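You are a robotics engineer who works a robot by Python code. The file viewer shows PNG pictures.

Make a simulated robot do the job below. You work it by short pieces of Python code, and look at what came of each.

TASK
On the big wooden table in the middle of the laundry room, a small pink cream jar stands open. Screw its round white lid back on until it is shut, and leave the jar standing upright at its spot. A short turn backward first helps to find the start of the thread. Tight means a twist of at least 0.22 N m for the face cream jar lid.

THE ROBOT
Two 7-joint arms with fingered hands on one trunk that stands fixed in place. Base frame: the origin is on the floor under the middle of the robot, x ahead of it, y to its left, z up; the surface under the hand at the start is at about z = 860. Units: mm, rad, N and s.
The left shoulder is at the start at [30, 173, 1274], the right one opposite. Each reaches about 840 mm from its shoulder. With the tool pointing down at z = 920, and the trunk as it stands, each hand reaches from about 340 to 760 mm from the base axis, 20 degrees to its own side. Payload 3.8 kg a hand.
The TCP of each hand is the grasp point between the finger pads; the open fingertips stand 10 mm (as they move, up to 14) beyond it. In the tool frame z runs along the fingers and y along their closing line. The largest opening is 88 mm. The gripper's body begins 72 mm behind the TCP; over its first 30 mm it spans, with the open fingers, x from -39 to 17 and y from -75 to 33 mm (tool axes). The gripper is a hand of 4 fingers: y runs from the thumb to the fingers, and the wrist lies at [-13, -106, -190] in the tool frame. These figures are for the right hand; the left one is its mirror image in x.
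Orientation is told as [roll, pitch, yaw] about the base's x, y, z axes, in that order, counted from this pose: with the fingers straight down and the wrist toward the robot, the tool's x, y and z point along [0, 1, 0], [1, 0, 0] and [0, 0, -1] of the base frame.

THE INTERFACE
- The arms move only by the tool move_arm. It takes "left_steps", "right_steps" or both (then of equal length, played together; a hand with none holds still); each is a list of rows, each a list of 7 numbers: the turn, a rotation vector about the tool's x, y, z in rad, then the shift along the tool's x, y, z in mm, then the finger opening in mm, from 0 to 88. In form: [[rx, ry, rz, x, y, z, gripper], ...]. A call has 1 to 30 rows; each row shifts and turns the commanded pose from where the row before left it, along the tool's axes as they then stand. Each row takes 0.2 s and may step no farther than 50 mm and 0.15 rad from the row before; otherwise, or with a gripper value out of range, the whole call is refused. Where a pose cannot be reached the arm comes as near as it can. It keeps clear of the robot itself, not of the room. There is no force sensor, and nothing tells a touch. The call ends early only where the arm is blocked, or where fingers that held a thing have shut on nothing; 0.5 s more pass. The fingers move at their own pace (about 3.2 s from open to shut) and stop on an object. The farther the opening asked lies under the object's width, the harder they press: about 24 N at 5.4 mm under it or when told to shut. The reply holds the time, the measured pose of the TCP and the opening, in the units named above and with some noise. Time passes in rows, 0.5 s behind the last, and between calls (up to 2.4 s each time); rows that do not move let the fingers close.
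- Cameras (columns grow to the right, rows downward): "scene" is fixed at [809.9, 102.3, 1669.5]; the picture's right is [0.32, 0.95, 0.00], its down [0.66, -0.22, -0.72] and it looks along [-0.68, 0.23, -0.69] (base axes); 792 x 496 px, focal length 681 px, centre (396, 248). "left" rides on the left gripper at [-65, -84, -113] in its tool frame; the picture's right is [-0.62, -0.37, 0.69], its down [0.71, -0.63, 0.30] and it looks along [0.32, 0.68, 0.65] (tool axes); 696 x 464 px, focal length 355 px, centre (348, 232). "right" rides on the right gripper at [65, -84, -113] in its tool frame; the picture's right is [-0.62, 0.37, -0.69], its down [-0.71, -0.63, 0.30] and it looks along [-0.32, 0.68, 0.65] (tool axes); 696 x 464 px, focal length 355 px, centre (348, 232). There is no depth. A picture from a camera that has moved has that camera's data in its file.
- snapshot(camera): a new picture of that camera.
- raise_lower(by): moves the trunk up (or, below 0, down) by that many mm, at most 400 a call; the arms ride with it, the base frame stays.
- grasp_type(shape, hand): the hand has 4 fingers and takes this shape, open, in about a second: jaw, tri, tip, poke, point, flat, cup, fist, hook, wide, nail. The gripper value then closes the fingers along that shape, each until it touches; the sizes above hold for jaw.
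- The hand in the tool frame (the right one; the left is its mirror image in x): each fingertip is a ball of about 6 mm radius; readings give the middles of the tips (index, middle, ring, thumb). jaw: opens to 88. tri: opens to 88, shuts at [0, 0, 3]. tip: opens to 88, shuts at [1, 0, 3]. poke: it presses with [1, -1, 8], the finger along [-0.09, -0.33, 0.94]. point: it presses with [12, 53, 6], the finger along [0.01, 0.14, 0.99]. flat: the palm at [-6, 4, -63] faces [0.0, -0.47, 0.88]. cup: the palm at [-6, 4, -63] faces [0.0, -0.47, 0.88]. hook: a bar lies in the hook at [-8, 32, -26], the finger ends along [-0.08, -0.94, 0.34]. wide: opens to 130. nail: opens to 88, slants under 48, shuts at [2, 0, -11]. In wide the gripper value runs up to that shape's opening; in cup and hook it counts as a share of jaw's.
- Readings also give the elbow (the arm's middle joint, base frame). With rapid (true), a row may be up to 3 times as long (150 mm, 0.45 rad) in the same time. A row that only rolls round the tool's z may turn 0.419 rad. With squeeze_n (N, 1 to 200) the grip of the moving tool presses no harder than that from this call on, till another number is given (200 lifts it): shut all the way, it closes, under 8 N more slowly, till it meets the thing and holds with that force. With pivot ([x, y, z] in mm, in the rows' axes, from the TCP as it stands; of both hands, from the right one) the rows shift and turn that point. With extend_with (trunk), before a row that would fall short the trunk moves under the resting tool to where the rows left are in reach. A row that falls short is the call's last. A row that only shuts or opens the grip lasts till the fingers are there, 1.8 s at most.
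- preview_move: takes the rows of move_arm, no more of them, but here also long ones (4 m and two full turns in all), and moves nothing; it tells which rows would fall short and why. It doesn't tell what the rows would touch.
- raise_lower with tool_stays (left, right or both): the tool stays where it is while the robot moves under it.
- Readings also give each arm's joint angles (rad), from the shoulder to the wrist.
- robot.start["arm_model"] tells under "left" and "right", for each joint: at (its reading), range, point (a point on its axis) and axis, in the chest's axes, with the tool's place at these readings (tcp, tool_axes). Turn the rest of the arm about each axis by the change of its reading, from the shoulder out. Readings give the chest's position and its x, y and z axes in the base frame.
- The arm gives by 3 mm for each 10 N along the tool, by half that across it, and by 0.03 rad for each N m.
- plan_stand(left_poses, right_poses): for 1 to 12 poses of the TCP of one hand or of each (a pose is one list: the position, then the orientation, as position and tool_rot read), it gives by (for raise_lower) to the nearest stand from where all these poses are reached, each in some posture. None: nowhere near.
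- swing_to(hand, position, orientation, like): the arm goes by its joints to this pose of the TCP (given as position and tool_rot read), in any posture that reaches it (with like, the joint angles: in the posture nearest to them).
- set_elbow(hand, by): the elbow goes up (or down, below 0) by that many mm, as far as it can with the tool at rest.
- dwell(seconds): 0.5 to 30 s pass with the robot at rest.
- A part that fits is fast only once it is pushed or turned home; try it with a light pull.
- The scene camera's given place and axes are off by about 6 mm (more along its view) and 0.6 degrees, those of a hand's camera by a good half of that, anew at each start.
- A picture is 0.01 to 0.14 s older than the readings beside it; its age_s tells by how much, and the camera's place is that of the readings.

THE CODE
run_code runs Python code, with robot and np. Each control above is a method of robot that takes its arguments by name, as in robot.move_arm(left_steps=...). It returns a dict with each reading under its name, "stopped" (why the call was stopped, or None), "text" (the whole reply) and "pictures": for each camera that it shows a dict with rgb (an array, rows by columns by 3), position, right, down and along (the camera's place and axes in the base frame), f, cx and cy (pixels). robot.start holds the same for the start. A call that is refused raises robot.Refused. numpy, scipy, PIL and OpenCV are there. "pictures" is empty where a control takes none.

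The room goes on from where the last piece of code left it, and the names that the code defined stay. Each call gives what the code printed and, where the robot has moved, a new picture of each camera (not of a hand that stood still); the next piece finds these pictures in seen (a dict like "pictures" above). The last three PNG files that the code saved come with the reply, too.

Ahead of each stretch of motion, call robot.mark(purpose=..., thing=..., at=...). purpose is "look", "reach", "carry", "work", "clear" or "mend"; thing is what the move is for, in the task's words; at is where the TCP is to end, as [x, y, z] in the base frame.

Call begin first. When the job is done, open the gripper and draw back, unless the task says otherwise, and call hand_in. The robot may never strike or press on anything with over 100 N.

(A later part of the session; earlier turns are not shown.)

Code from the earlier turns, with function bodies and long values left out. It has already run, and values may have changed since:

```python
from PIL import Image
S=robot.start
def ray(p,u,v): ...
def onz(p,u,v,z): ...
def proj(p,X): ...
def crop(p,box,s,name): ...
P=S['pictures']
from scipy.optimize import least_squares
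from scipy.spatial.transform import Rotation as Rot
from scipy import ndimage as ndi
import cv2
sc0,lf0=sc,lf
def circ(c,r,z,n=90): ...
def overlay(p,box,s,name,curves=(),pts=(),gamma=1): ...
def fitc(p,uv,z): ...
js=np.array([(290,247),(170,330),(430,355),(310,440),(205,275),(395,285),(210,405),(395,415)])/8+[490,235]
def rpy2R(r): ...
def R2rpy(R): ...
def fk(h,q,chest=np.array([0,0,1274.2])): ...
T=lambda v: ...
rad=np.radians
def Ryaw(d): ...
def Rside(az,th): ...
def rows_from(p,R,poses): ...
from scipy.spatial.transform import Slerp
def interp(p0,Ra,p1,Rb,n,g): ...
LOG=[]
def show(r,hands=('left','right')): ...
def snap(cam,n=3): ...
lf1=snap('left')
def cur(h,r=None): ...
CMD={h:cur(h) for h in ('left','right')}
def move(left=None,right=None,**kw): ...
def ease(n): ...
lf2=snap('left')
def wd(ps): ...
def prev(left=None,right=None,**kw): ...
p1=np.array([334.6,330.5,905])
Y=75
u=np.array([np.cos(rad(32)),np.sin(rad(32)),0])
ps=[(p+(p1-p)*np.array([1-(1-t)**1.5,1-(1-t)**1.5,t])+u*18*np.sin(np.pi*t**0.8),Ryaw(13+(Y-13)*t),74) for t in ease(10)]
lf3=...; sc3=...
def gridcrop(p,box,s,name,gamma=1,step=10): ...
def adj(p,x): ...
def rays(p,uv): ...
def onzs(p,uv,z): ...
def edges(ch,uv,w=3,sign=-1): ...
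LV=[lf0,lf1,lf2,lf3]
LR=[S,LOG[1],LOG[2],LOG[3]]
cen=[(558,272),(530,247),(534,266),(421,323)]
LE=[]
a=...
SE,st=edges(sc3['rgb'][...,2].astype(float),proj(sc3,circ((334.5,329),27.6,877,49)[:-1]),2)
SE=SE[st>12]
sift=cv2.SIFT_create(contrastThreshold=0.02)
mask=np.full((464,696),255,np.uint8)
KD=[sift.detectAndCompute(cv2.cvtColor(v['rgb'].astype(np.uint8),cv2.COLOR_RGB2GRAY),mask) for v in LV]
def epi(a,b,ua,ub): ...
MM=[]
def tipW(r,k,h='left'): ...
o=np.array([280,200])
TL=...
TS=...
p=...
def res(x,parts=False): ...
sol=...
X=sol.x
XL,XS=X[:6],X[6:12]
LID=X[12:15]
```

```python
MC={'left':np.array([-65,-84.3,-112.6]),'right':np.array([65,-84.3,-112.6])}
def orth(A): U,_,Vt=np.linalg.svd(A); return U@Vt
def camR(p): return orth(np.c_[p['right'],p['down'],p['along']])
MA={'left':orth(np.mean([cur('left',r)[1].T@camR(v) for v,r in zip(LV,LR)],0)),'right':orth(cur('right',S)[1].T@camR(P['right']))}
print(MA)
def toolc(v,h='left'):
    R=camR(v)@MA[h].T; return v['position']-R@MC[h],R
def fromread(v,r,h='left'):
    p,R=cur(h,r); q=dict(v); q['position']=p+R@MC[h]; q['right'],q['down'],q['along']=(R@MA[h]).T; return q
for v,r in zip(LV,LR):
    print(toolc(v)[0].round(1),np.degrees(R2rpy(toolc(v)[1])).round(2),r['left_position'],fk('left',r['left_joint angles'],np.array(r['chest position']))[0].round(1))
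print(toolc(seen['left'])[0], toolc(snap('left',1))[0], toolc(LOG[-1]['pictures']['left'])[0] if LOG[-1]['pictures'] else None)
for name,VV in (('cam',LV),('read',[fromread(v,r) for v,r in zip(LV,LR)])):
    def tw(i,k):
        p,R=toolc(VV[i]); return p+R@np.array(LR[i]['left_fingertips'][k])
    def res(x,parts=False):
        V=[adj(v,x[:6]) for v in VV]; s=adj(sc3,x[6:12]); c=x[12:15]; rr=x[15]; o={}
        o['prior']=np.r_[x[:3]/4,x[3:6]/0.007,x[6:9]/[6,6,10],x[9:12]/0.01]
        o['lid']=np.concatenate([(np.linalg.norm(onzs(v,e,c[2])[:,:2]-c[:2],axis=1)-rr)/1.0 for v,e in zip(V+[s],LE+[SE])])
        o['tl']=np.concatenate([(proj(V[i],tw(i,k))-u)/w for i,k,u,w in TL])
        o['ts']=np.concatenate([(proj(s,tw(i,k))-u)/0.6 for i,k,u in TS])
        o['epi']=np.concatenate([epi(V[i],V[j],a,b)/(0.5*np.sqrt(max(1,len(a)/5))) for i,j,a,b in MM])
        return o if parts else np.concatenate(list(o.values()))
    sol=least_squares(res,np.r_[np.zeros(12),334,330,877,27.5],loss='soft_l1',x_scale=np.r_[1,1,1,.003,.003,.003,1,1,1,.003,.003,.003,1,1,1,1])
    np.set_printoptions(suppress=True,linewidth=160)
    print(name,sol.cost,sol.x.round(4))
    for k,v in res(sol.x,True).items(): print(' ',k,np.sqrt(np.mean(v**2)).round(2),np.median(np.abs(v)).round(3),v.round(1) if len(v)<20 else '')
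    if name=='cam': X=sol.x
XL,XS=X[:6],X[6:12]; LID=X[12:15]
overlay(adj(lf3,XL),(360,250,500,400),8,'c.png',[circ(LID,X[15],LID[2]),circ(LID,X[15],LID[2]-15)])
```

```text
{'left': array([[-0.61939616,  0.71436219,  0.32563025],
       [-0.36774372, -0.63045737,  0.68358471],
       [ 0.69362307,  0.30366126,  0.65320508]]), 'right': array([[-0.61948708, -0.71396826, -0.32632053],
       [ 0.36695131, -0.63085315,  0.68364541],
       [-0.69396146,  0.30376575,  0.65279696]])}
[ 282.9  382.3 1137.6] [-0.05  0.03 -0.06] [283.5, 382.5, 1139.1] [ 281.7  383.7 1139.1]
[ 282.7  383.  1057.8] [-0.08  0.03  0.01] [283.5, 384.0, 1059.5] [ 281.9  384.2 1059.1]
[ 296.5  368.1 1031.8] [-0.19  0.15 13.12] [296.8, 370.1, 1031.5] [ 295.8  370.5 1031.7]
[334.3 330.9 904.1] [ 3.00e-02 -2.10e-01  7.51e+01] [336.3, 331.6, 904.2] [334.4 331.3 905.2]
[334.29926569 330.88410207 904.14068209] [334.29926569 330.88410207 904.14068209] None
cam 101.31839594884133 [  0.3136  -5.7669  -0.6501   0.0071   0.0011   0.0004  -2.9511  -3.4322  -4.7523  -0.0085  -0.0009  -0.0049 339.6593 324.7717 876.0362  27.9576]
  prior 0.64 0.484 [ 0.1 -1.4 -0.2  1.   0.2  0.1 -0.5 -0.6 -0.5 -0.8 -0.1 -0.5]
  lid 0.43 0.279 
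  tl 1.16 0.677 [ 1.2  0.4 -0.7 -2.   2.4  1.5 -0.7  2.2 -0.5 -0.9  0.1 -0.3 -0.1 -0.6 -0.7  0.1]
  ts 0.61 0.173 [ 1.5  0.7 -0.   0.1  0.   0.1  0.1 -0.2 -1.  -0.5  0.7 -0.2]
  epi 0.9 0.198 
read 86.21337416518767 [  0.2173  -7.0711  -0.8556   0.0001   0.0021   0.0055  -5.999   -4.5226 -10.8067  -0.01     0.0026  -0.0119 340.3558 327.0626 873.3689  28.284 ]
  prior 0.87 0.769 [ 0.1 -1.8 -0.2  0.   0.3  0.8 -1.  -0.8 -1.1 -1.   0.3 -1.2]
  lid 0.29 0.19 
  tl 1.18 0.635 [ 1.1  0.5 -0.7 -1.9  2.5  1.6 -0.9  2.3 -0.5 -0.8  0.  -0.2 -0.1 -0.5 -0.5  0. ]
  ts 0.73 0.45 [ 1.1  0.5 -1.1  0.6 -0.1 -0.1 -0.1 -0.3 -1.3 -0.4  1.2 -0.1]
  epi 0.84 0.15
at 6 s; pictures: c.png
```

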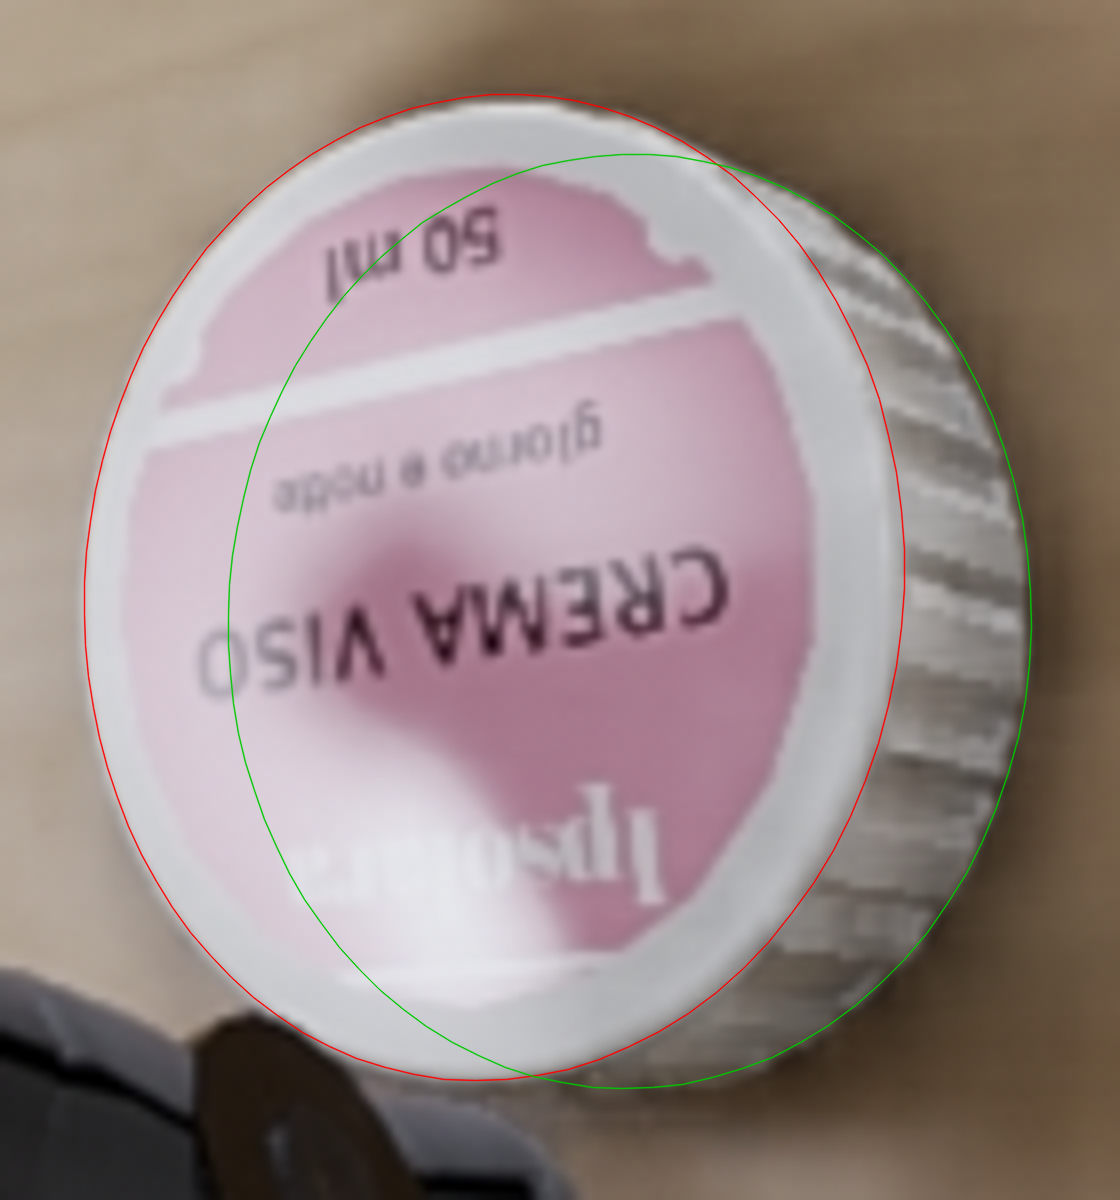

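```python
def fkr(r,h='left'):
    p,R,_=fk(h,r[h+'_joint angles'],np.zeros(3)); C=orth(np.array(r['chest axes']).T)
    return np.array(r['chest position'])+C@p,orth(C@R)
def best(v,r,h='left',w=(0.6,0.2,0.2)):
    L=[fkr(r,h),cur(h,r),toolc(v,h)]
    return sum(a*l[0] for a,l in zip(w,L)),orth(sum(l[1] for l in L))
def camat(v,p,R,h='left'):
    q=dict(v); q['position']=p+R@MC[h]; q['right'],q['down'],q['along']=(R@MA[h]).T; return q
for name,w in (('fk',(1,0,0)),('mix',(.6,.2,.2))):
    VV=[camat(v,*best(v,r,w=w)) for v,r in zip(LV,LR)]
    sol=least_squares(res,np.r_[np.zeros(12),334,330,877,27.5],loss='soft_l1',x_scale=np.r_[1,1,1,.003,.003,.003,1,1,1,.003,.003,.003,1,1,1,1])
    print(name,sol.cost,sol.x.round(4),toolc(VV[3])[0])
    for k,v in res(sol.x,True).items(): print(' ',k,np.sqrt(np.mean(v**2)).round(2),np.median(np.abs(v)).round(3),v.round(1) if len(v)<20 else '')
X=sol.x; XL,XS=X[:6],X[6:12]; LID=X[12:15]
s=adj(sc3,XS)
for z in (898,902,906): print(z,fitc(s,js,z))
```

```text
fk 90.29904229998354 [  0.5075  -6.4995  -1.7616   0.0038   0.0003  -0.0034  -3.4608  -7.2737 -10.4352  -0.0109  -0.0002  -0.0065 339.3094 326.0112 875.2119  28.2195] [334.3049527  331.29056399 905.06548695]
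  prior 0.81 0.562 [ 0.1 -1.6 -0.4  0.5  0.  -0.5 -0.6 -1.2 -1.  -1.1 -0.  -0.7]
  lid 0.31 0.206 
  tl 1.23 0.695 [ 1.3  0.7 -0.6 -2.   2.5  1.2 -0.7  2.5 -0.4 -0.9  0.1 -0.1 -0.1 -0.6 -1.3 -0.2]
  ts 0.69 0.287 [ 1.2  0.2 -1.  -0.1  0.1 -0.  -0.  -0.3 -1.2 -0.6  1.2  0.1]
  epi 0.86 0.222 
mix 86.90221629621563 [  0.4104  -6.4162  -1.3388   0.004    0.0008  -0.0014  -3.8268  -6.0401  -9.322   -0.0103   0.0002  -0.0072 339.6412 325.9337 875.0879  28.1719] [334.70282476 331.27115881 904.70742859]
  prior 0.76 0.604 [ 0.1 -1.6 -0.3  0.6  0.1 -0.2 -0.6 -1.  -0.9 -1.   0.  -0.7]
  lid 0.28 0.184 
  tl 1.2 0.676 [ 1.2  0.6 -0.7 -2.   2.5  1.3 -0.7  2.4 -0.5 -0.9  0.1 -0.2 -0.1 -0.6 -1.  -0.1]
  ts 0.66 0.327 [ 1.3  0.4 -0.8  0.1  0.   0.  -0.  -0.3 -1.2 -0.5  1.1 -0. ]
  epi 0.85 0.199 
898 (array([183.8, 524.9,  25.4]), np.float64(0.97))
902 (array([187. , 522.8,  25.3]), np.float64(0.96))
906 (array([190.2, 520.6,  25.2]), np.float64(0.96))
at 6 s; pictures: none, as the robot has not moved
```

```python
robot.mark(purpose='reach',thing='round white lid',at=[339.5,325.3,872])
Q=Ryaw(75)
ps=[((337.5,327.5,897),Q,74),((339.2,325.6,887),Q,70),((339.5,325.3,878),Q,66),((339.5,325.3,872),Q,66),((339.5,325.3,872),Q,0)]
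r=move(left=ps,squeeze_n=16)
lf4=snap('left'); sc4=snap('scene'); print(fkr(r)[0],toolc(lf4)[0])
gridcrop(sc4,(395,355,505,450),10,'b.png',0.7);
gridcrop(lf4,(260,190,500,440),5,'c.png',0.8);
```

```text
t 9.2 stopped None chest [-0.2, 0.6, 1194.5]
left [339.6, 326.3, 873.2] [-0.06 -0.11 75.  ] 50.2 [[-8.9, 28.6, 2.5], [7.0, 28.8, 3.7], [20.5, -5.9, -50.3], [-0.3, -34.1, 2.5]] q [-1.979, -1.176, -2.26, 2.349, 0.852, -1.681, -0.557] elbow [176.5, 462.2, 1200.1]
[339.73368105 326.63835361 872.70714364] [340.6484622  324.98788833 870.77788977]
at 9 s; pictures: scene, left, b.png, c.png
```

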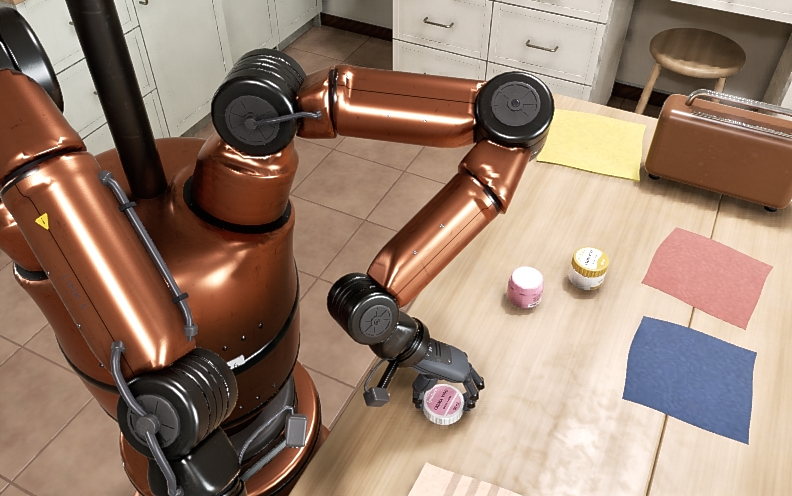

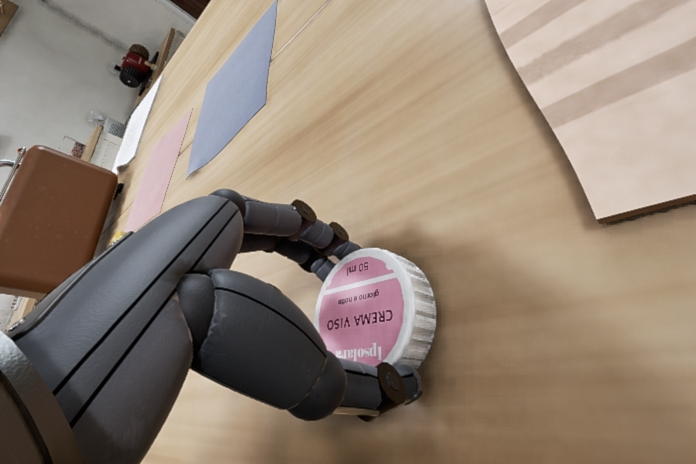

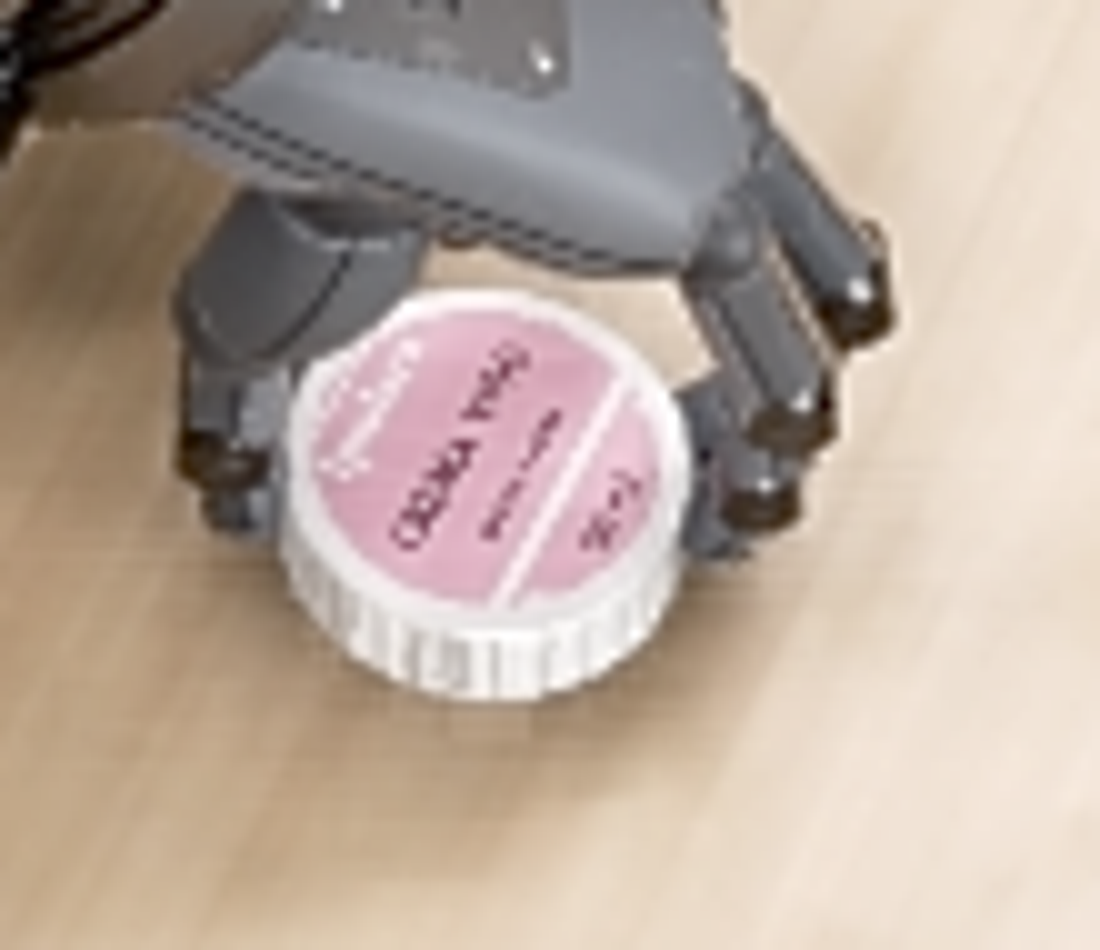

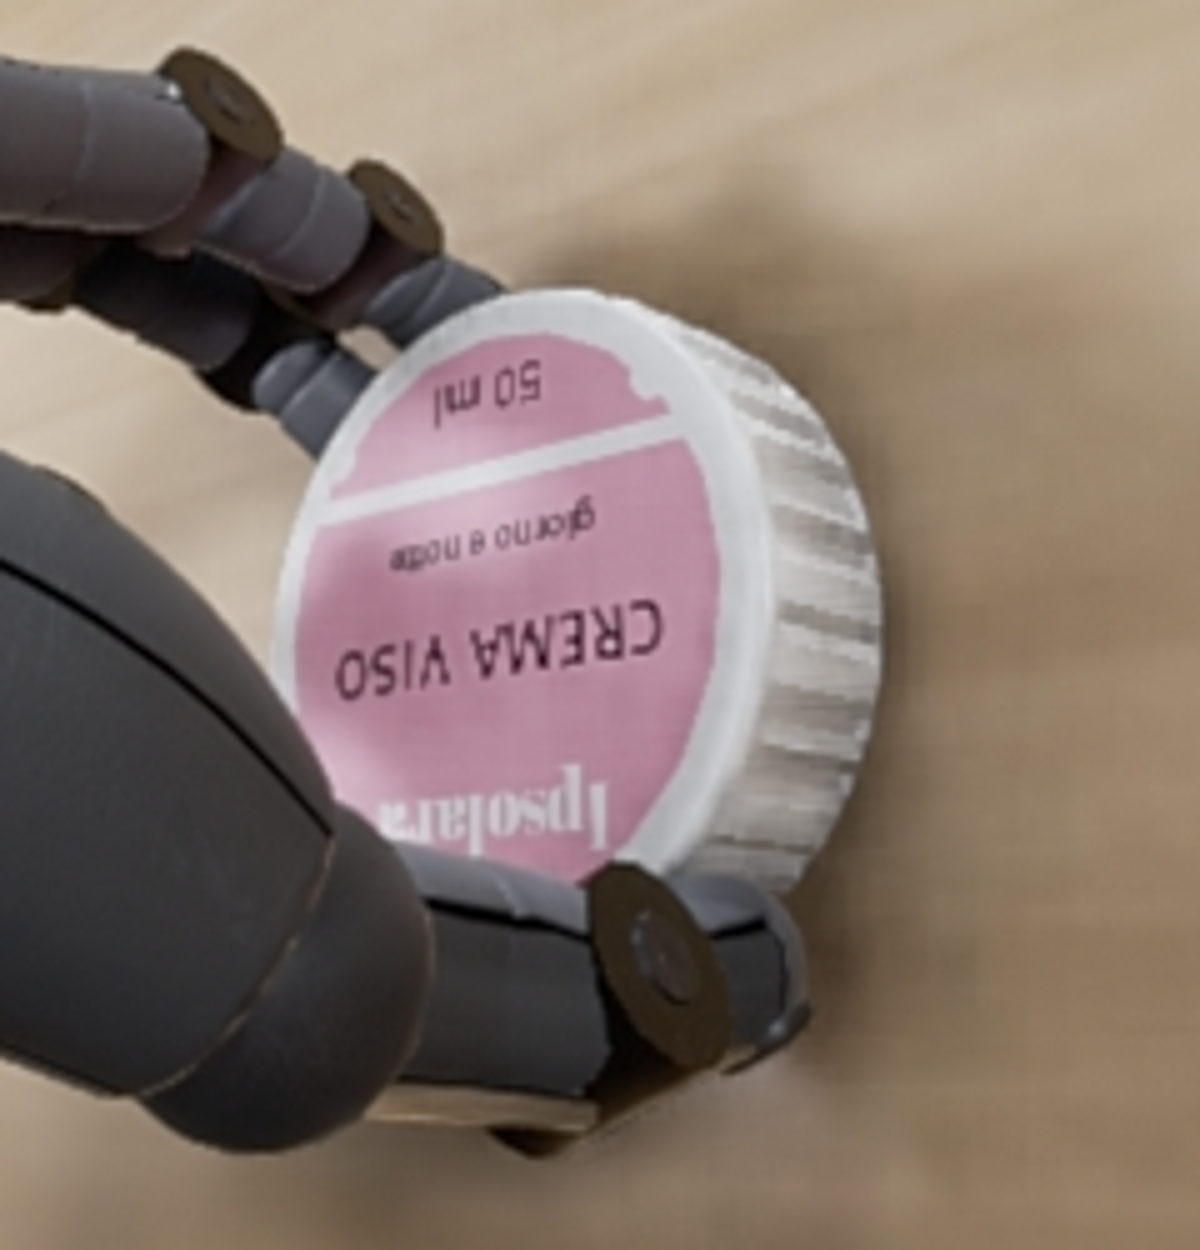

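```python
def toolcam(v,h='left'):
    return adj(camat(v,np.zeros(3),np.eye(3),h),XL if h=='left' else XR)
def samp(img,uv): return ndi.map_coordinates(img,[uv[:,1]-.5,uv[:,0]-.5],order=1,mode='nearest')
def feat(v,s):
    g=np.log(np.asarray(v['rgb'],float)[...,1]+10); return ndi.gaussian_filter(g,s)-ndi.gaussian_filter(g,s*2.5)
V3=adj(VV[3],XL)
g=np.mgrid[-24:24.1:.5,-24:24.1:.5].reshape(2,-1).T; G=np.c_[g,np.zeros(len(g))][np.linalg.norm(g,axis=1)<23.5]
RL0=Ryaw(75)   # lid frame at rest on the table: z down, origin in the middle of its top
TPL={s:samp(feat(lf3,s),proj(V3,LID+G@RL0.T)) for s in (2.5,1.5,0.8)}
def lidpose(v,x0=(0,-1,-2.5,0,0,0)):
    c=toolcam(v); x=np.array(x0,float)
    dark=ndi.binary_dilation(ndi.binary_opening(v['rgb'][...,0]<125,iterations=4),iterations=5).astype(float)
    for s in (2.5,1.5,0.8):
        F=feat(v,s); W=lambda x:proj(c,x[:3]+G@Rot.from_rotvec(x[3:]).as_matrix().T)
        ok=samp(dark,W(x))<.1
        so=least_squares(lambda x:(samp(F,W(x))-TPL[s])[ok],x,x_scale=[1,1,1,.03,.03,.03],loss='soft_l1',f_scale=.03,diff_step=None); x=so.x
    cc=np.corrcoef(samp(F,W(x))[ok],TPL[s][ok])[0,1]
    print('lid in tool',x[:3].round(2),np.degrees(x[3:]).round(2),'corr',cc.round(2)); return x
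x4=lidpose(lf4)
JAR=np.array([187,522.8])
pA=CMD['left'][0].copy(); pB=np.array([JAR[0],JAR[1],926])
N=28
def lpath(t):
    s=np.clip((t-0.04)/0.9,0,1); s=0.4*s+0.6*(3*s*s-2*s**3)
    q=pA+(pB-pA)*s; q[2]=872+54*min(1,1-(1-min(t/0.45,1))**2)+14*np.sin(np.pi*t)
    return (q,Ryaw(75+185*np.clip((t-0.03)/0.97,0,1)),0)
LP=[lpath(t) for t in np.linspace(0,1,N+1)[1:]]
QR=Rside(115,10); HOLD=np.array([JAR[0],JAR[1],911]); PRE=HOLD-QR[:,2]*80
CMD['right']=fkr(LOG[-1],'right'); print(CMD['right'])
sl=Slerp([0,1],Rot.from_matrix([CMD['right'][1],QR])); q0=CMD['right'][0]
RP=[(q0+(PRE-q0)*np.array([t,t,t**1.6]),sl(min(1,t*1.1)).as_matrix(),88) for t in ease(N)]
print(wd(LP)); prev(left=LP,right=RP)
print([round(np.linalg.norm(a[0]-b[0])) for a,b in zip(LP,RP)])
prev(left=LP[3::4]+[((187,523,906),Ryaw(a),0) for a in [260,305]+list(range(275,-190,-25))])
```

```text
lid in tool [-0.44 -0.74 -3.51] [-0.47 -0.28  1.69] corr 0.86
(array([ 591.05736482,   44.47444789, 1036.06205384]), array([[-0.00044695,  0.99999834, -0.0017661 ],
       [ 0.99999983,  0.00044629, -0.00037678],
       [-0.000376  , -0.00176627, -0.99999837]]))
[303, 308, 314, 320, 326, 333, 340, 348, 355, 363, 372, 380, 389, 398, 407, 417, 426, 436, 445, 455, 463, 472, 479, 485, 491, 495, 496, 496]
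every row is in reach
left fingertips at the last pose, as now bent (base frame): [[174.0, 496.0, 924.0], [189.0, 494.0, 924.0], [209.0, 526.0, 977.0], [193.0, 557.0, 924.0]]
right fingertips at the last pose, as now bent (base frame): [[265.0, 474.0, 930.0], [267.0, 473.0, 916.0], [269.0, 468.0, 902.0], [176.0, 431.0, 925.0]]
[397, 385, 374, 362, 350, 338, 325, 313, 301, 288, 275, 263, 250, 238, 225, 212, 200, 188, 175, 164, 152, 141, 130, 120, 110, 100, 89, 79]
every row is in reach
left fingertips at the last pose, as now bent (base frame): [[157.0, 529.0, 904.0], [159.0, 514.0, 904.0], [195.0, 503.0, 957.0], [221.0, 527.0, 904.0]]
at 9 s; pictures: scene
```

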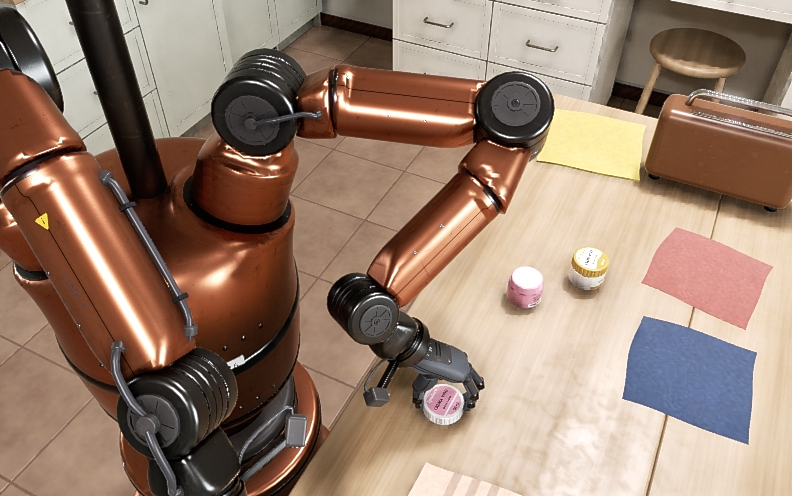

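```python
def model(h,op):
    t=op/2+6; k=(88-op)/34
    segs=[((5,t,2),(6,51-11*k,-12),7),((6,51-11*k,-12),(8,48-4*k,-32),8),((8,48-4*k,-32),(10,28,-60),8),
      ((-9,t,3),(-9,54-12*k,-10),7),((-9,54-12*k,-10),(-10,55-4*k,-32),8),((-10,55-4*k,-32),(-10,30,-60),8),
      ((0,-t,2),(0,-50+12*k,-12),8),((0,-50+12*k,-12),(2,-42+6*k,-35),9),((2,-38+6*k,-42),(4,-25,-62),15),
      ((5,20,-68),(0,-35,-108),15),((-24,20,-68),(-22,-35,-108),15),((-13,-45,-110),(-13,-75,-150),37),((-13,-106,-190),(-13,-106,-190),50),
      ((70,-94,-123),(70,-94,-123),23),((65,-90,-120),(10,-55,-120),8),((75,-105,-135),(20,-90,-150),10)]
    segs+= [((-23,t,0),(-27,48-4*k,-34),8),((-27,48-4*k,-34),(-29,26,-62),8)] if h=='right' else [((-29,26,-62),(-26,15,-33),8),((-26,15,-33),(-22,-5,-36),8)]
    Pn=[];Rn=[]
    for a,b,r in segs:
        for s in np.linspace(0,1,5): Pn.append(np.array(a)*(1-s)+np.array(b)*s); Rn.append(r)
    Pn=np.array(Pn)
    if h=='left': Pn[:,0]*=-1
    return Pn,np.array(Rn)
def clear(a,b):
    A,ra=model('left',a[2] or 54); B,rb=model('right',b[2]); A=a[0]+A@a[1].T; B=b[0]+B@b[1].T
    D=np.linalg.norm(A[:,None]-B[None],axis=2)-ra[:,None]-rb[None]; return int(D.min()),int((B[:,2]-rb).min())
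print([clear(a,b) for a,b in zip(LP,RP)])
print([clear((np.array([187,523,901]),Ryaw(y),54),RP[-1])[0] for y in range(0,360,20)])
print([(y,)+clear((np.array([187,523,936]),Ryaw(y),54),(HOLD-QR[:,2]*3,QR,54)) for y in range(0,360,20)])
for i in range(8,28,2):
    print(i,proj(adj(camat(lf4,*LP[i][:2]),XL),[187,523,902]).round(),proj(camat(lf4,*RP[i][:2],'right'),[187,523,902]).round(),LP[i][0].round())
```

```text
[(162, 1025), (143, 1023), (125, 1022), (108, 1020), (94, 1017), (82, 1013), (73, 1009), (69, 1005), (69, 1000), (73, 995), (81, 989), (93, 983), (106, 977), (121, 971), (132, 965), (130, 958), (128, 952), (128, 945), (122, 939), (111, 933), (100, 927), (91, 921), (83, 916), (70, 911), (58, 906), (48, 901), (39, 897), (34, 894)]
[37, 49, 49, 41, 37, 40, 42, 38, 39, 46, 46, 38, 26, 26, 32, 29, 24, 31]
[(0, 1, 880), (20, 2, 880), (40, 4, 880), (60, 4, 880), (80, 2, 880), (100, 6, 880), (120, 15, 880), (140, 12, 880), (160, 5, 880), (180, 1, 880), (200, 2, 880), (220, 3, 880), (240, 1, 880), (260, 3, 880), (280, 4, 880), (300, 11, 880), (320, 7, 880), (340, 1, 880)]
8 [308. 139.] [-1873.   458.] [299. 378. 933.]
10 [353. 122.] [-806.  414.] [284. 397. 938.]
12 [396. 119.] [-404.  402.] [269. 417. 940.]
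14 [434. 135.] [-188.  397.] [253. 437. 940.]
16 [461. 170.] [-51. 394.] [238. 457. 939.]
18 [470. 218.] [ 46. 390.] [223. 476. 938.]
20 [460. 265.] [119. 383.] [210. 493. 936.]
22 [437. 300.] [176. 374.] [199. 507. 933.]
24 [413. 318.] [215. 359.] [191. 518. 931.]
26 [398. 321.] [239. 340.] [187. 523. 928.]
at 9 s; pictures: none, as the robot has not moved
```

```python
robot.mark(purpose='carry',thing='round white lid',at=[187,523,906])
r=move(left=LP[:18],right=RP[:18])
lf5=snap('left'); sc5=snap('scene'); rt5=snap('right'); r5=r
print(CMD['left'][0],fkr(r)[0],CMD['right'][0],fkr(r,'right')[0])
x5=lidpose(lf5,x4)
```

```text
t 12.6 stopped stopped in row 15 (left hand): the held thing left the tool; the commanded pose is now the measured one chest [0.0, 0.2, 1194.3]
left [261.2, 427.9, 941.4] [ -0.06  -0.23 165.01] 12.6 [[-7.1, 12.4, 2.9], [6.8, 13.0, 3.0], [21.6, -5.9, -47.4], [-0.7, -12.3, 1.8]] q [-1.74, -0.967, -2.039, 1.988, 1.794, -1.735, 0.202] elbow [105.8, 480.5, 1264.1]
right [406.8, 246.3, 998.7] [44.4   4.53 13.75] 87.8 [[4.8, 48.4, 2.3], [-9.0, 49.9, 3.7], [-23.0, 50.2, -0.2], [0.3, -49.8, 1.2]] q [-0.815, 1.042, -0.241, 1.916, -0.508, -0.499, 1.267] elbow [238.7, -22.3, 1392.1]
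time_s: 12.6
left_position: [261.2, 427.9, 941.4]
left_tool_rot: [-0.001, -0.004, 2.88]
left_opening: 12.6
left_shape: tri
left_fingertips: [[-7.1, 12.4, 2.9], [6.8, 13.0, 3.0], [21.6, -5.9, -47.4], [-0.7, -12.3, 1.8]]
left_joint angles: [-1.74, -0.967, -2.039, 1.988, 1.794, -1.735, 0.202]
left_elbow: [105.8, 480.5, 1264.1]
right_position: [406.8, 246.3, 998.7]
right_tool_rot: [0.775, 0.079, 0.24]
right_opening: 87.8
right_shape: jaw
right_fingertips: [[4.8, 48.4, 2.3], [-9.0, 49.9, 3.7], [-23.0, 50.2, -0.2], [0.3, -49.8, 1.2]]
right_joint angles: [-0.815, 1.042, -0.241, 1.916, -0.508, -0.499, 1.267]
right_elbow: [238.7, -22.3, 1392.1]
left joints allow a turn about the tool's z of: [1.745, -3.665]
right joints allow a turn about the tool's z of: [2.967, -6.109]
trunk travel left (down, up): [-202.0, 388.0]
chest position: [0.0, 0.2, 1194.3]
chest axes: [[1.0, 0.0, -0.0004], [0.0, 1.0, 0.0002], [0.0004, -0.0002, 1.0]]
stopped in row 15 (left hand): the held thing left the tool; the commanded pose is now the measured one
[230.47553118 466.49562356 938.61356415] [259.60873383 427.697407   941.42730744] [340.55011064 319.41402469 976.69446894] [406.57756031 247.13444745 999.19625022]
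lid in tool [ 7.85 17.97 36.65] [ 35.24  60.62 -64.71] corr 0.06
at 13 s; pictures: scene, right, left
```

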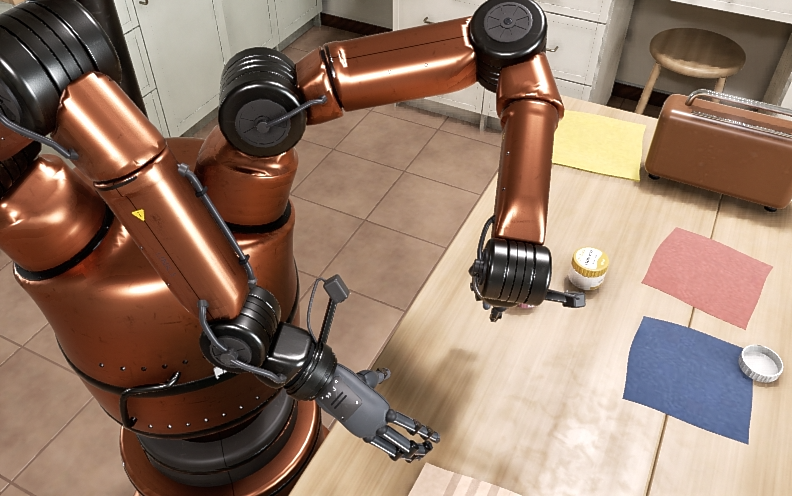

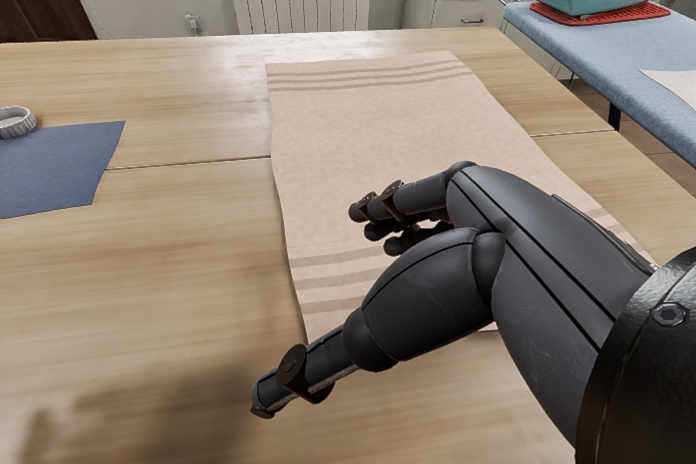

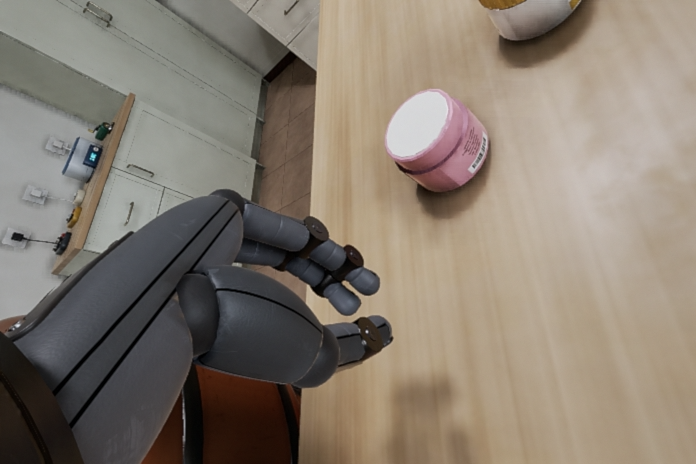

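```python
CMD={h:fkr(LOG[-1],h) for h in ('left','right')}
lf6=snap('left'); sc6=snap('scene',6); rt6=snap('right')
s=adj(sc6,XS)
print(onz(s,762,360,875))
for uv in [(645,316),(756,352),(749,444),(622,398)]: print('blue',onz(s,*uv,861).round())
for uv in [(677,227),(774,266),(745,329),(641,281)]: print('red',onz(s,*uv,861).round())
gridcrop(sc6,(722,330,792,400),14,'a.png',1.3);
gridcrop(rt6,(0,90,70,155),14,'b.png',1);
gridcrop(lf6,(370,75,510,215),8,'c.png',1);
print(np.abs(sc6['rgb']-sc5['rgb'])[330:400,722:792].mean())
```

```text
[417.29157152 789.24627231 875.        ]
blue [284. 684. 861.]
blue [396. 803. 861.]
blue [519. 692. 861.]
blue [404. 570. 861.]
red [124. 852. 861.]
red [257. 951. 861.]
red [354. 816. 861.]
red [218. 719. 861.]
0.5531746031746032
at 13 s; pictures: a.png, b.png, c.png
```

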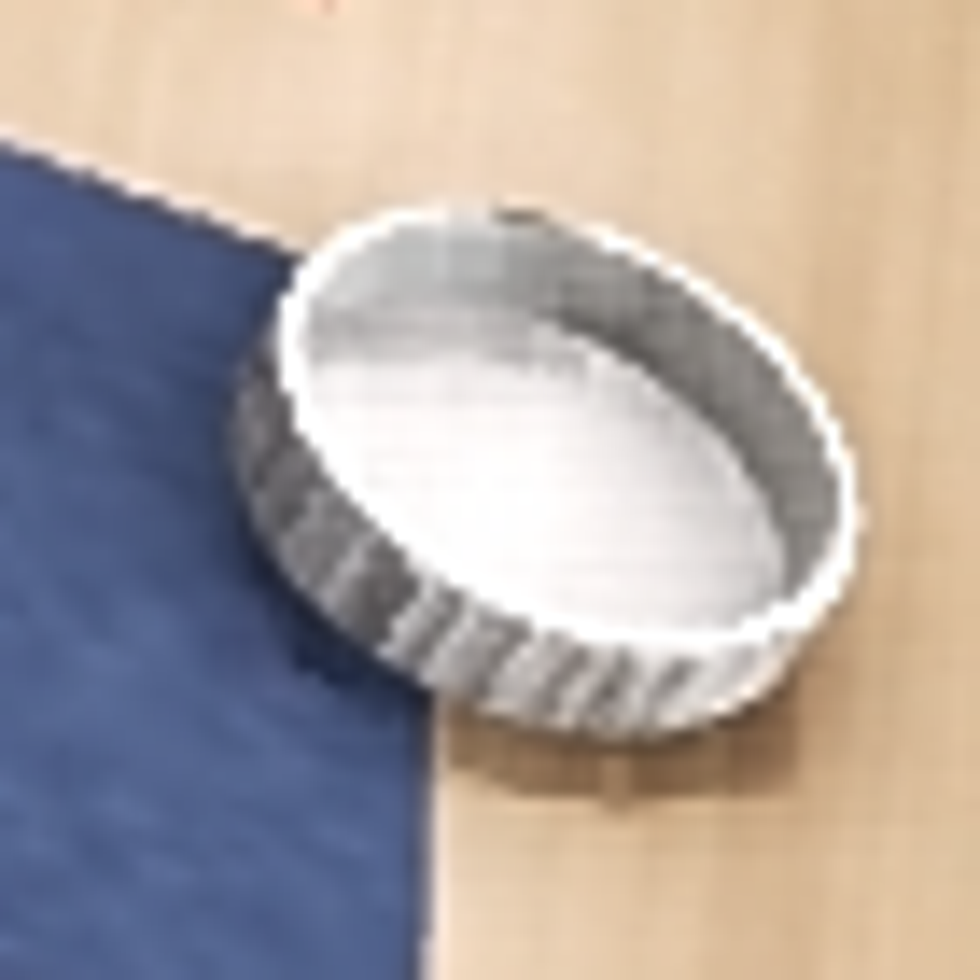

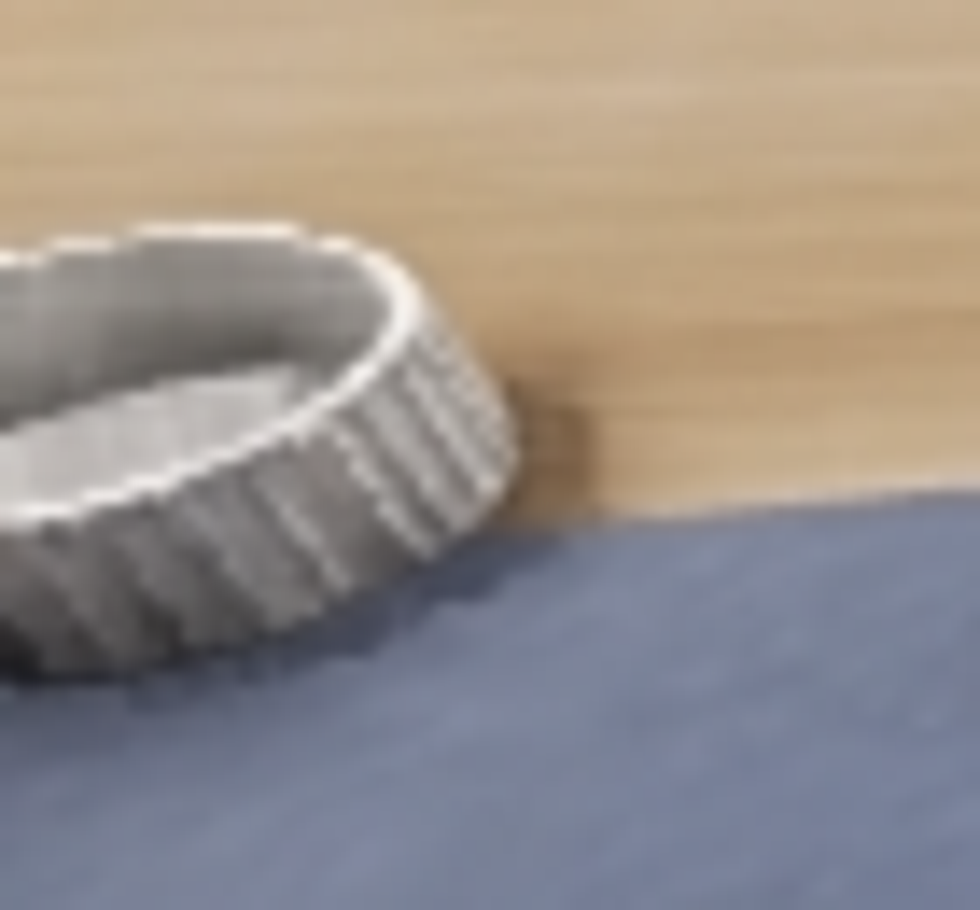

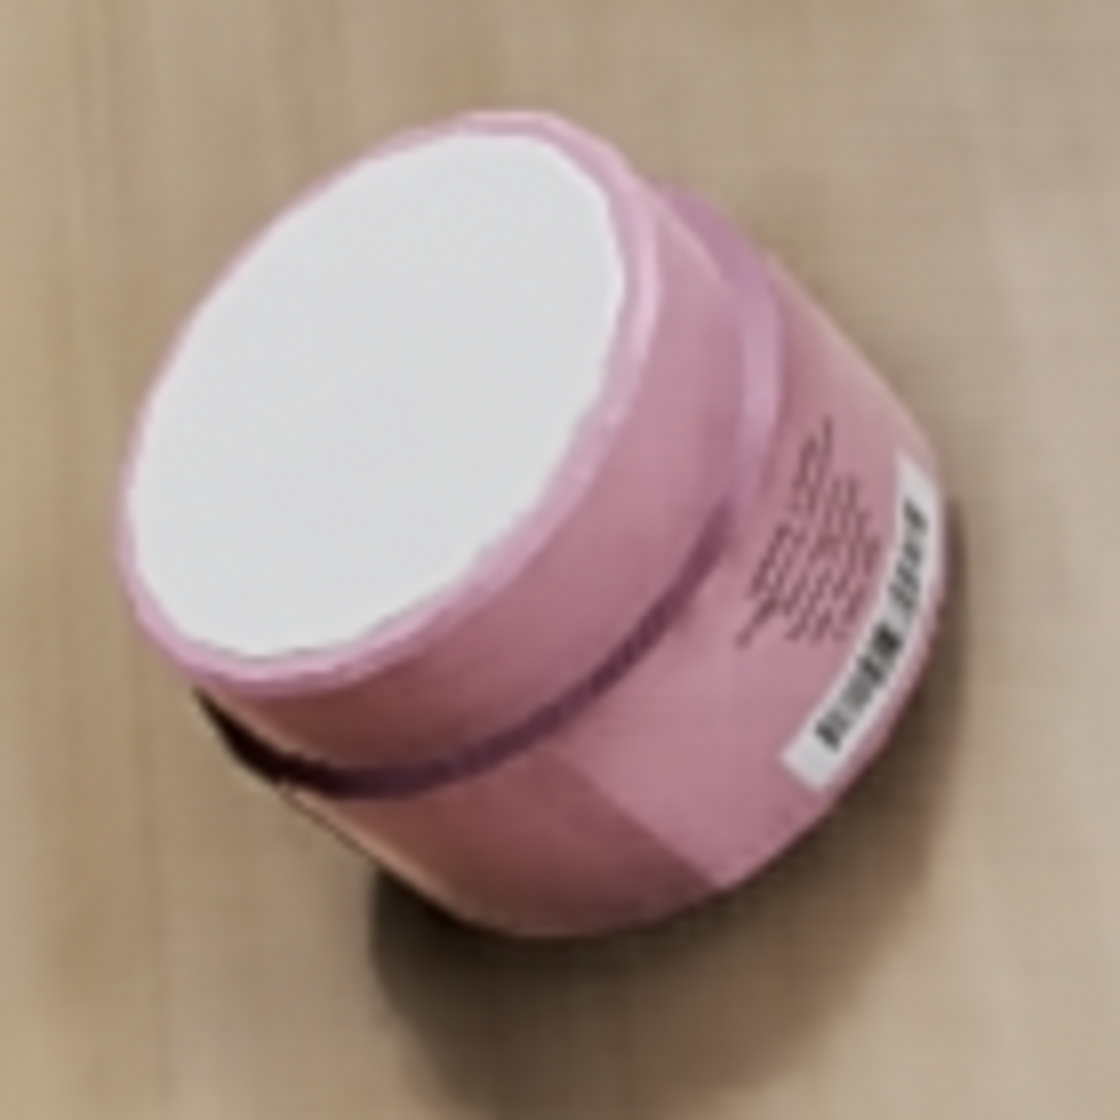

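```python
robot.mark(purpose='mend',thing='round white lid',at=[417,789,875])
r=robot.dwell(seconds=1.0); show(r)
lf7=snap('left'); sc7=snap('scene',6); rt7=snap('right'); r7=r
print(np.abs(sc7['rgb']-sc6['rgb'])[330:400,722:792].mean())
gridcrop(sc7,(722,330,792,400),14,'a.png',1.3);
```

```text
t 13.9 stopped None chest [-0.2, 0.6, 1194.2]
left [261.0, 428.1, 941.0] [  0.    -0.23 164.9 ] 0.1 [[-8.6, 4.3, 3.0], [7.5, 2.7, 2.8], [21.0, -5.4, -51.1], [-0.6, -3.1, 2.5]] q [-1.74, -0.967, -2.039, 1.988, 1.792, -1.735, 0.202] elbow [108.8, 480.6, 1260.3]
right [406.6, 246.7, 998.6] [44.4   4.53 13.87] 87.8 [[4.8, 48.4, 2.3], [-9.0, 49.9, 3.7], [-23.0, 50.2, -0.2], [0.3, -49.8, 1.2]] q [-0.815, 1.04, -0.241, 1.916, -0.51, -0.499, 1.267] elbow [241.1, -22.6, 1391.9]
0.3674489795918368
at 14 s; pictures: scene, left, a.png
```

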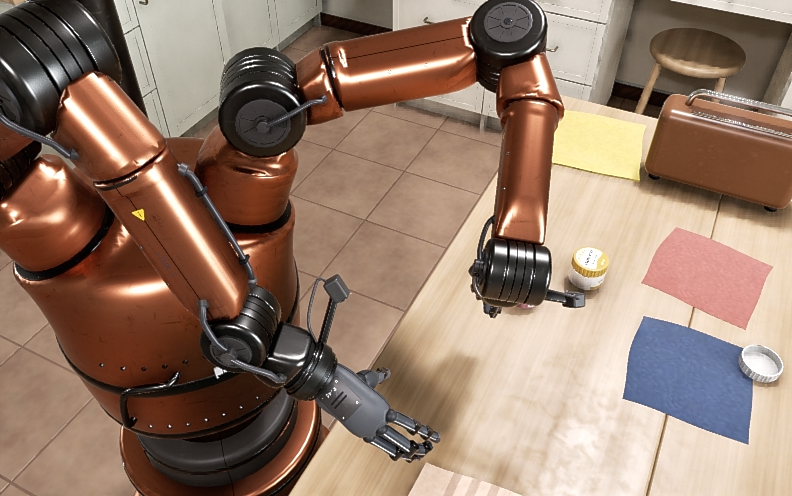

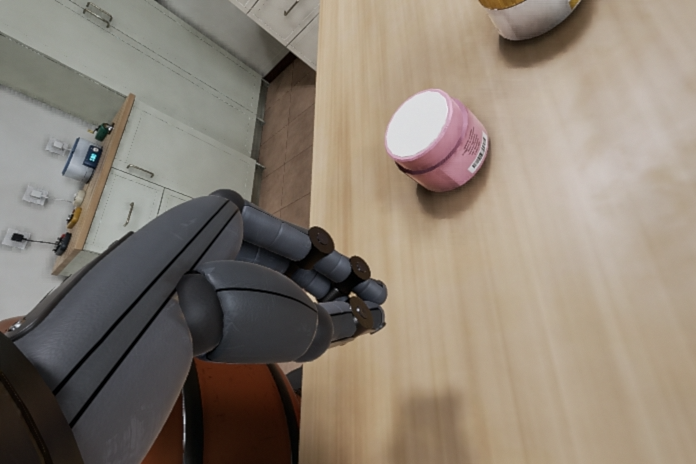

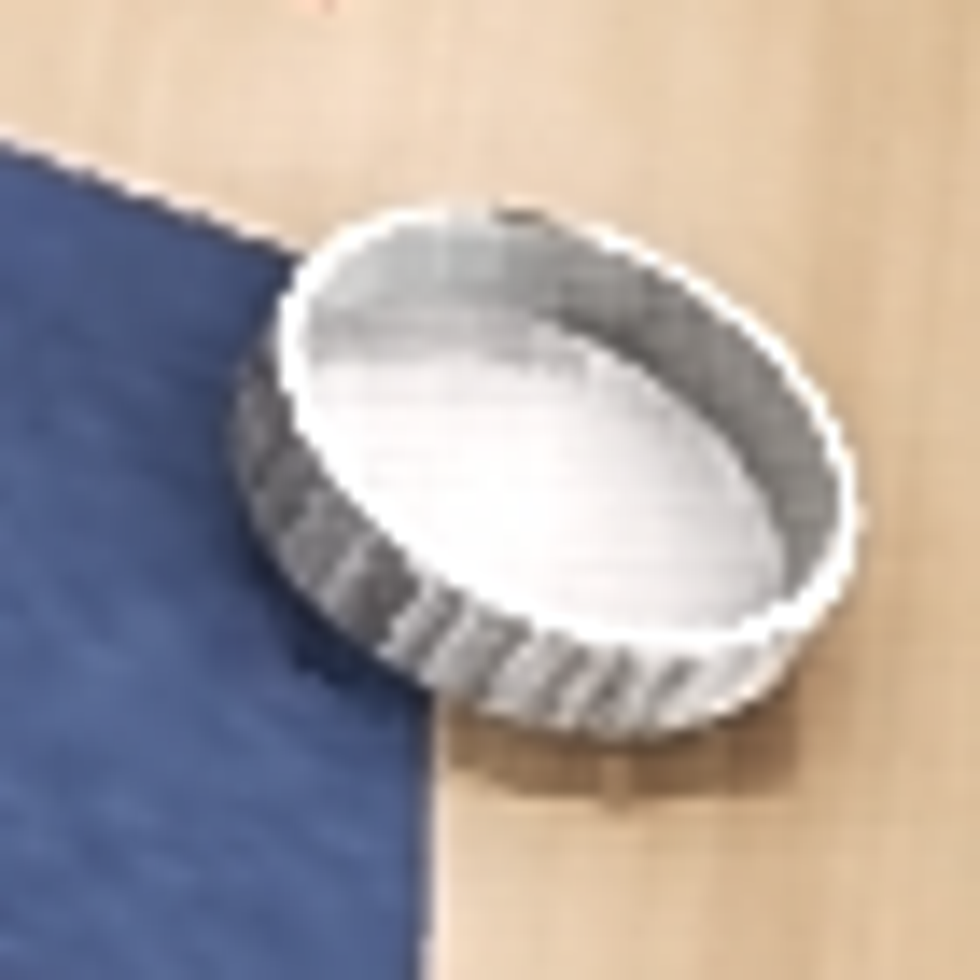

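```python
s=adj(sc7,XS)
def circ3(c,n,r,N=49):
    n=np.array(n,float); n/=np.linalg.norm(n); a=np.cross(n,[0.3,1,0.1]); a/=np.linalg.norm(a); b=np.cross(n,a); t=np.linspace(0,2*np.pi,N)
    return np.array(c)+r*(np.outer(np.cos(t),a)+np.outer(np.sin(t),b))
def cres(p,uv,c,n,r):
    q=proj(p,circ3(c,n,r,361)); d=np.linalg.norm(uv[:,None]-q[None,:-1],axis=2); i=d.argmin(1)
    t=q[i+1]-q[i]; t/=np.linalg.norm(t,axis=1)[:,None]; e=uv-q[i]; return e[:,0]*t[:,1]-e[:,1]*t[:,0]
rim=np.array([(287,320),(320,250),(420,212),(590,232),(700,288),(790,380),(850,500),(820,595),(700,640),(570,622),(450,572),(330,450)])/14+[722,330]
so=least_squares(lambda x:cres(s,rim,x[:3],[x[3],x[4],1],26.6),[417,789,875,0,0]); print(so.x.round(3),np.abs(so.fun).max())
so=least_squares(lambda x:cres(s,rim,[x[0],x[1],876],[x[3],x[4],1],x[2]),[417,789,26,0,0]); print(so.x.round(3),np.abs(so.fun).max())
so=least_squares(lambda x:cres(s,rim,[x[0],x[1],876],[0,0,1],x[2]),[417,789,26]); print(so.x.round(3),np.abs(so.fun).max())
overlay(s,(722,330,792,400),14,'a.png',[circ(so.x,so.x[2],876),circ(so.x,27.5,861)])
V7=adj(camat(lf7,*best(lf7,r7)),XL)
o=np.array([370,75])
jt=np.array([(510,110),(370,150),(220,285),(140,410),(112,520),(150,635),(270,698),(400,655),(540,535),(630,380),(660,270),(620,155)])/8+o
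jsd=np.array([(245,762),(360,800),(500,758),(630,670),(730,540),(778,350),(745,235)])/8+o
jb=np.array([(560,940),(720,890),(850,785),(925,650)])/8+o
def rj(x): return np.r_[cres(V7,jt,[x[0],x[1],x[2]],[0,0,1],x[3]),cres(V7,jsd,[x[0],x[1],x[4]],[0,0,1],x[5]),cres(V7,jb,[x[0],x[1],860.5],[0,0,1],x[5]-.3)]
so=least_squares(rj,[187,523,902,25,888,27]); print(so.x.round(2),np.abs(so.fun).max()); xj=so.x
print(fitc(s,js,xj[2]))
overlay(V7,(370,75,510,215),8,'c.png',[circ(xj,xj[3],xj[2]),circ(xj,xj[5],xj[4]),circ(xj,xj[5],860)])
for y in (65,85,105): print('R at jar',y,robot.plan_stand(right_poses=[[187,523,915,0,0,rad(y)]])['text'])
for y in (45,65,85): print('L at lid',y,robot.plan_stand(left_poses=[[417,789,873,0,0,rad(y)]])['text'])
```

```text
[433.534 761.692 907.765   0.004   0.057] 0.30730417613002614
[418.01  788.986  27.694   0.004   0.057] 0.30730423961268105
[417.997 788.901  27.167] 0.7285056045514953
[184.46 524.08 902.74  24.87 889.7   27.85] 0.7168434397555364
(array([187.6, 522.3,  25.3]), np.float64(0.96))
R at jar 65 by: None
R at jar 85 by: None
R at jar 105 by: None
L at lid 45 by: None
L at lid 65 by: None
L at lid 85 by: None
at 15 s; pictures: scene, a.png, c.png
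```

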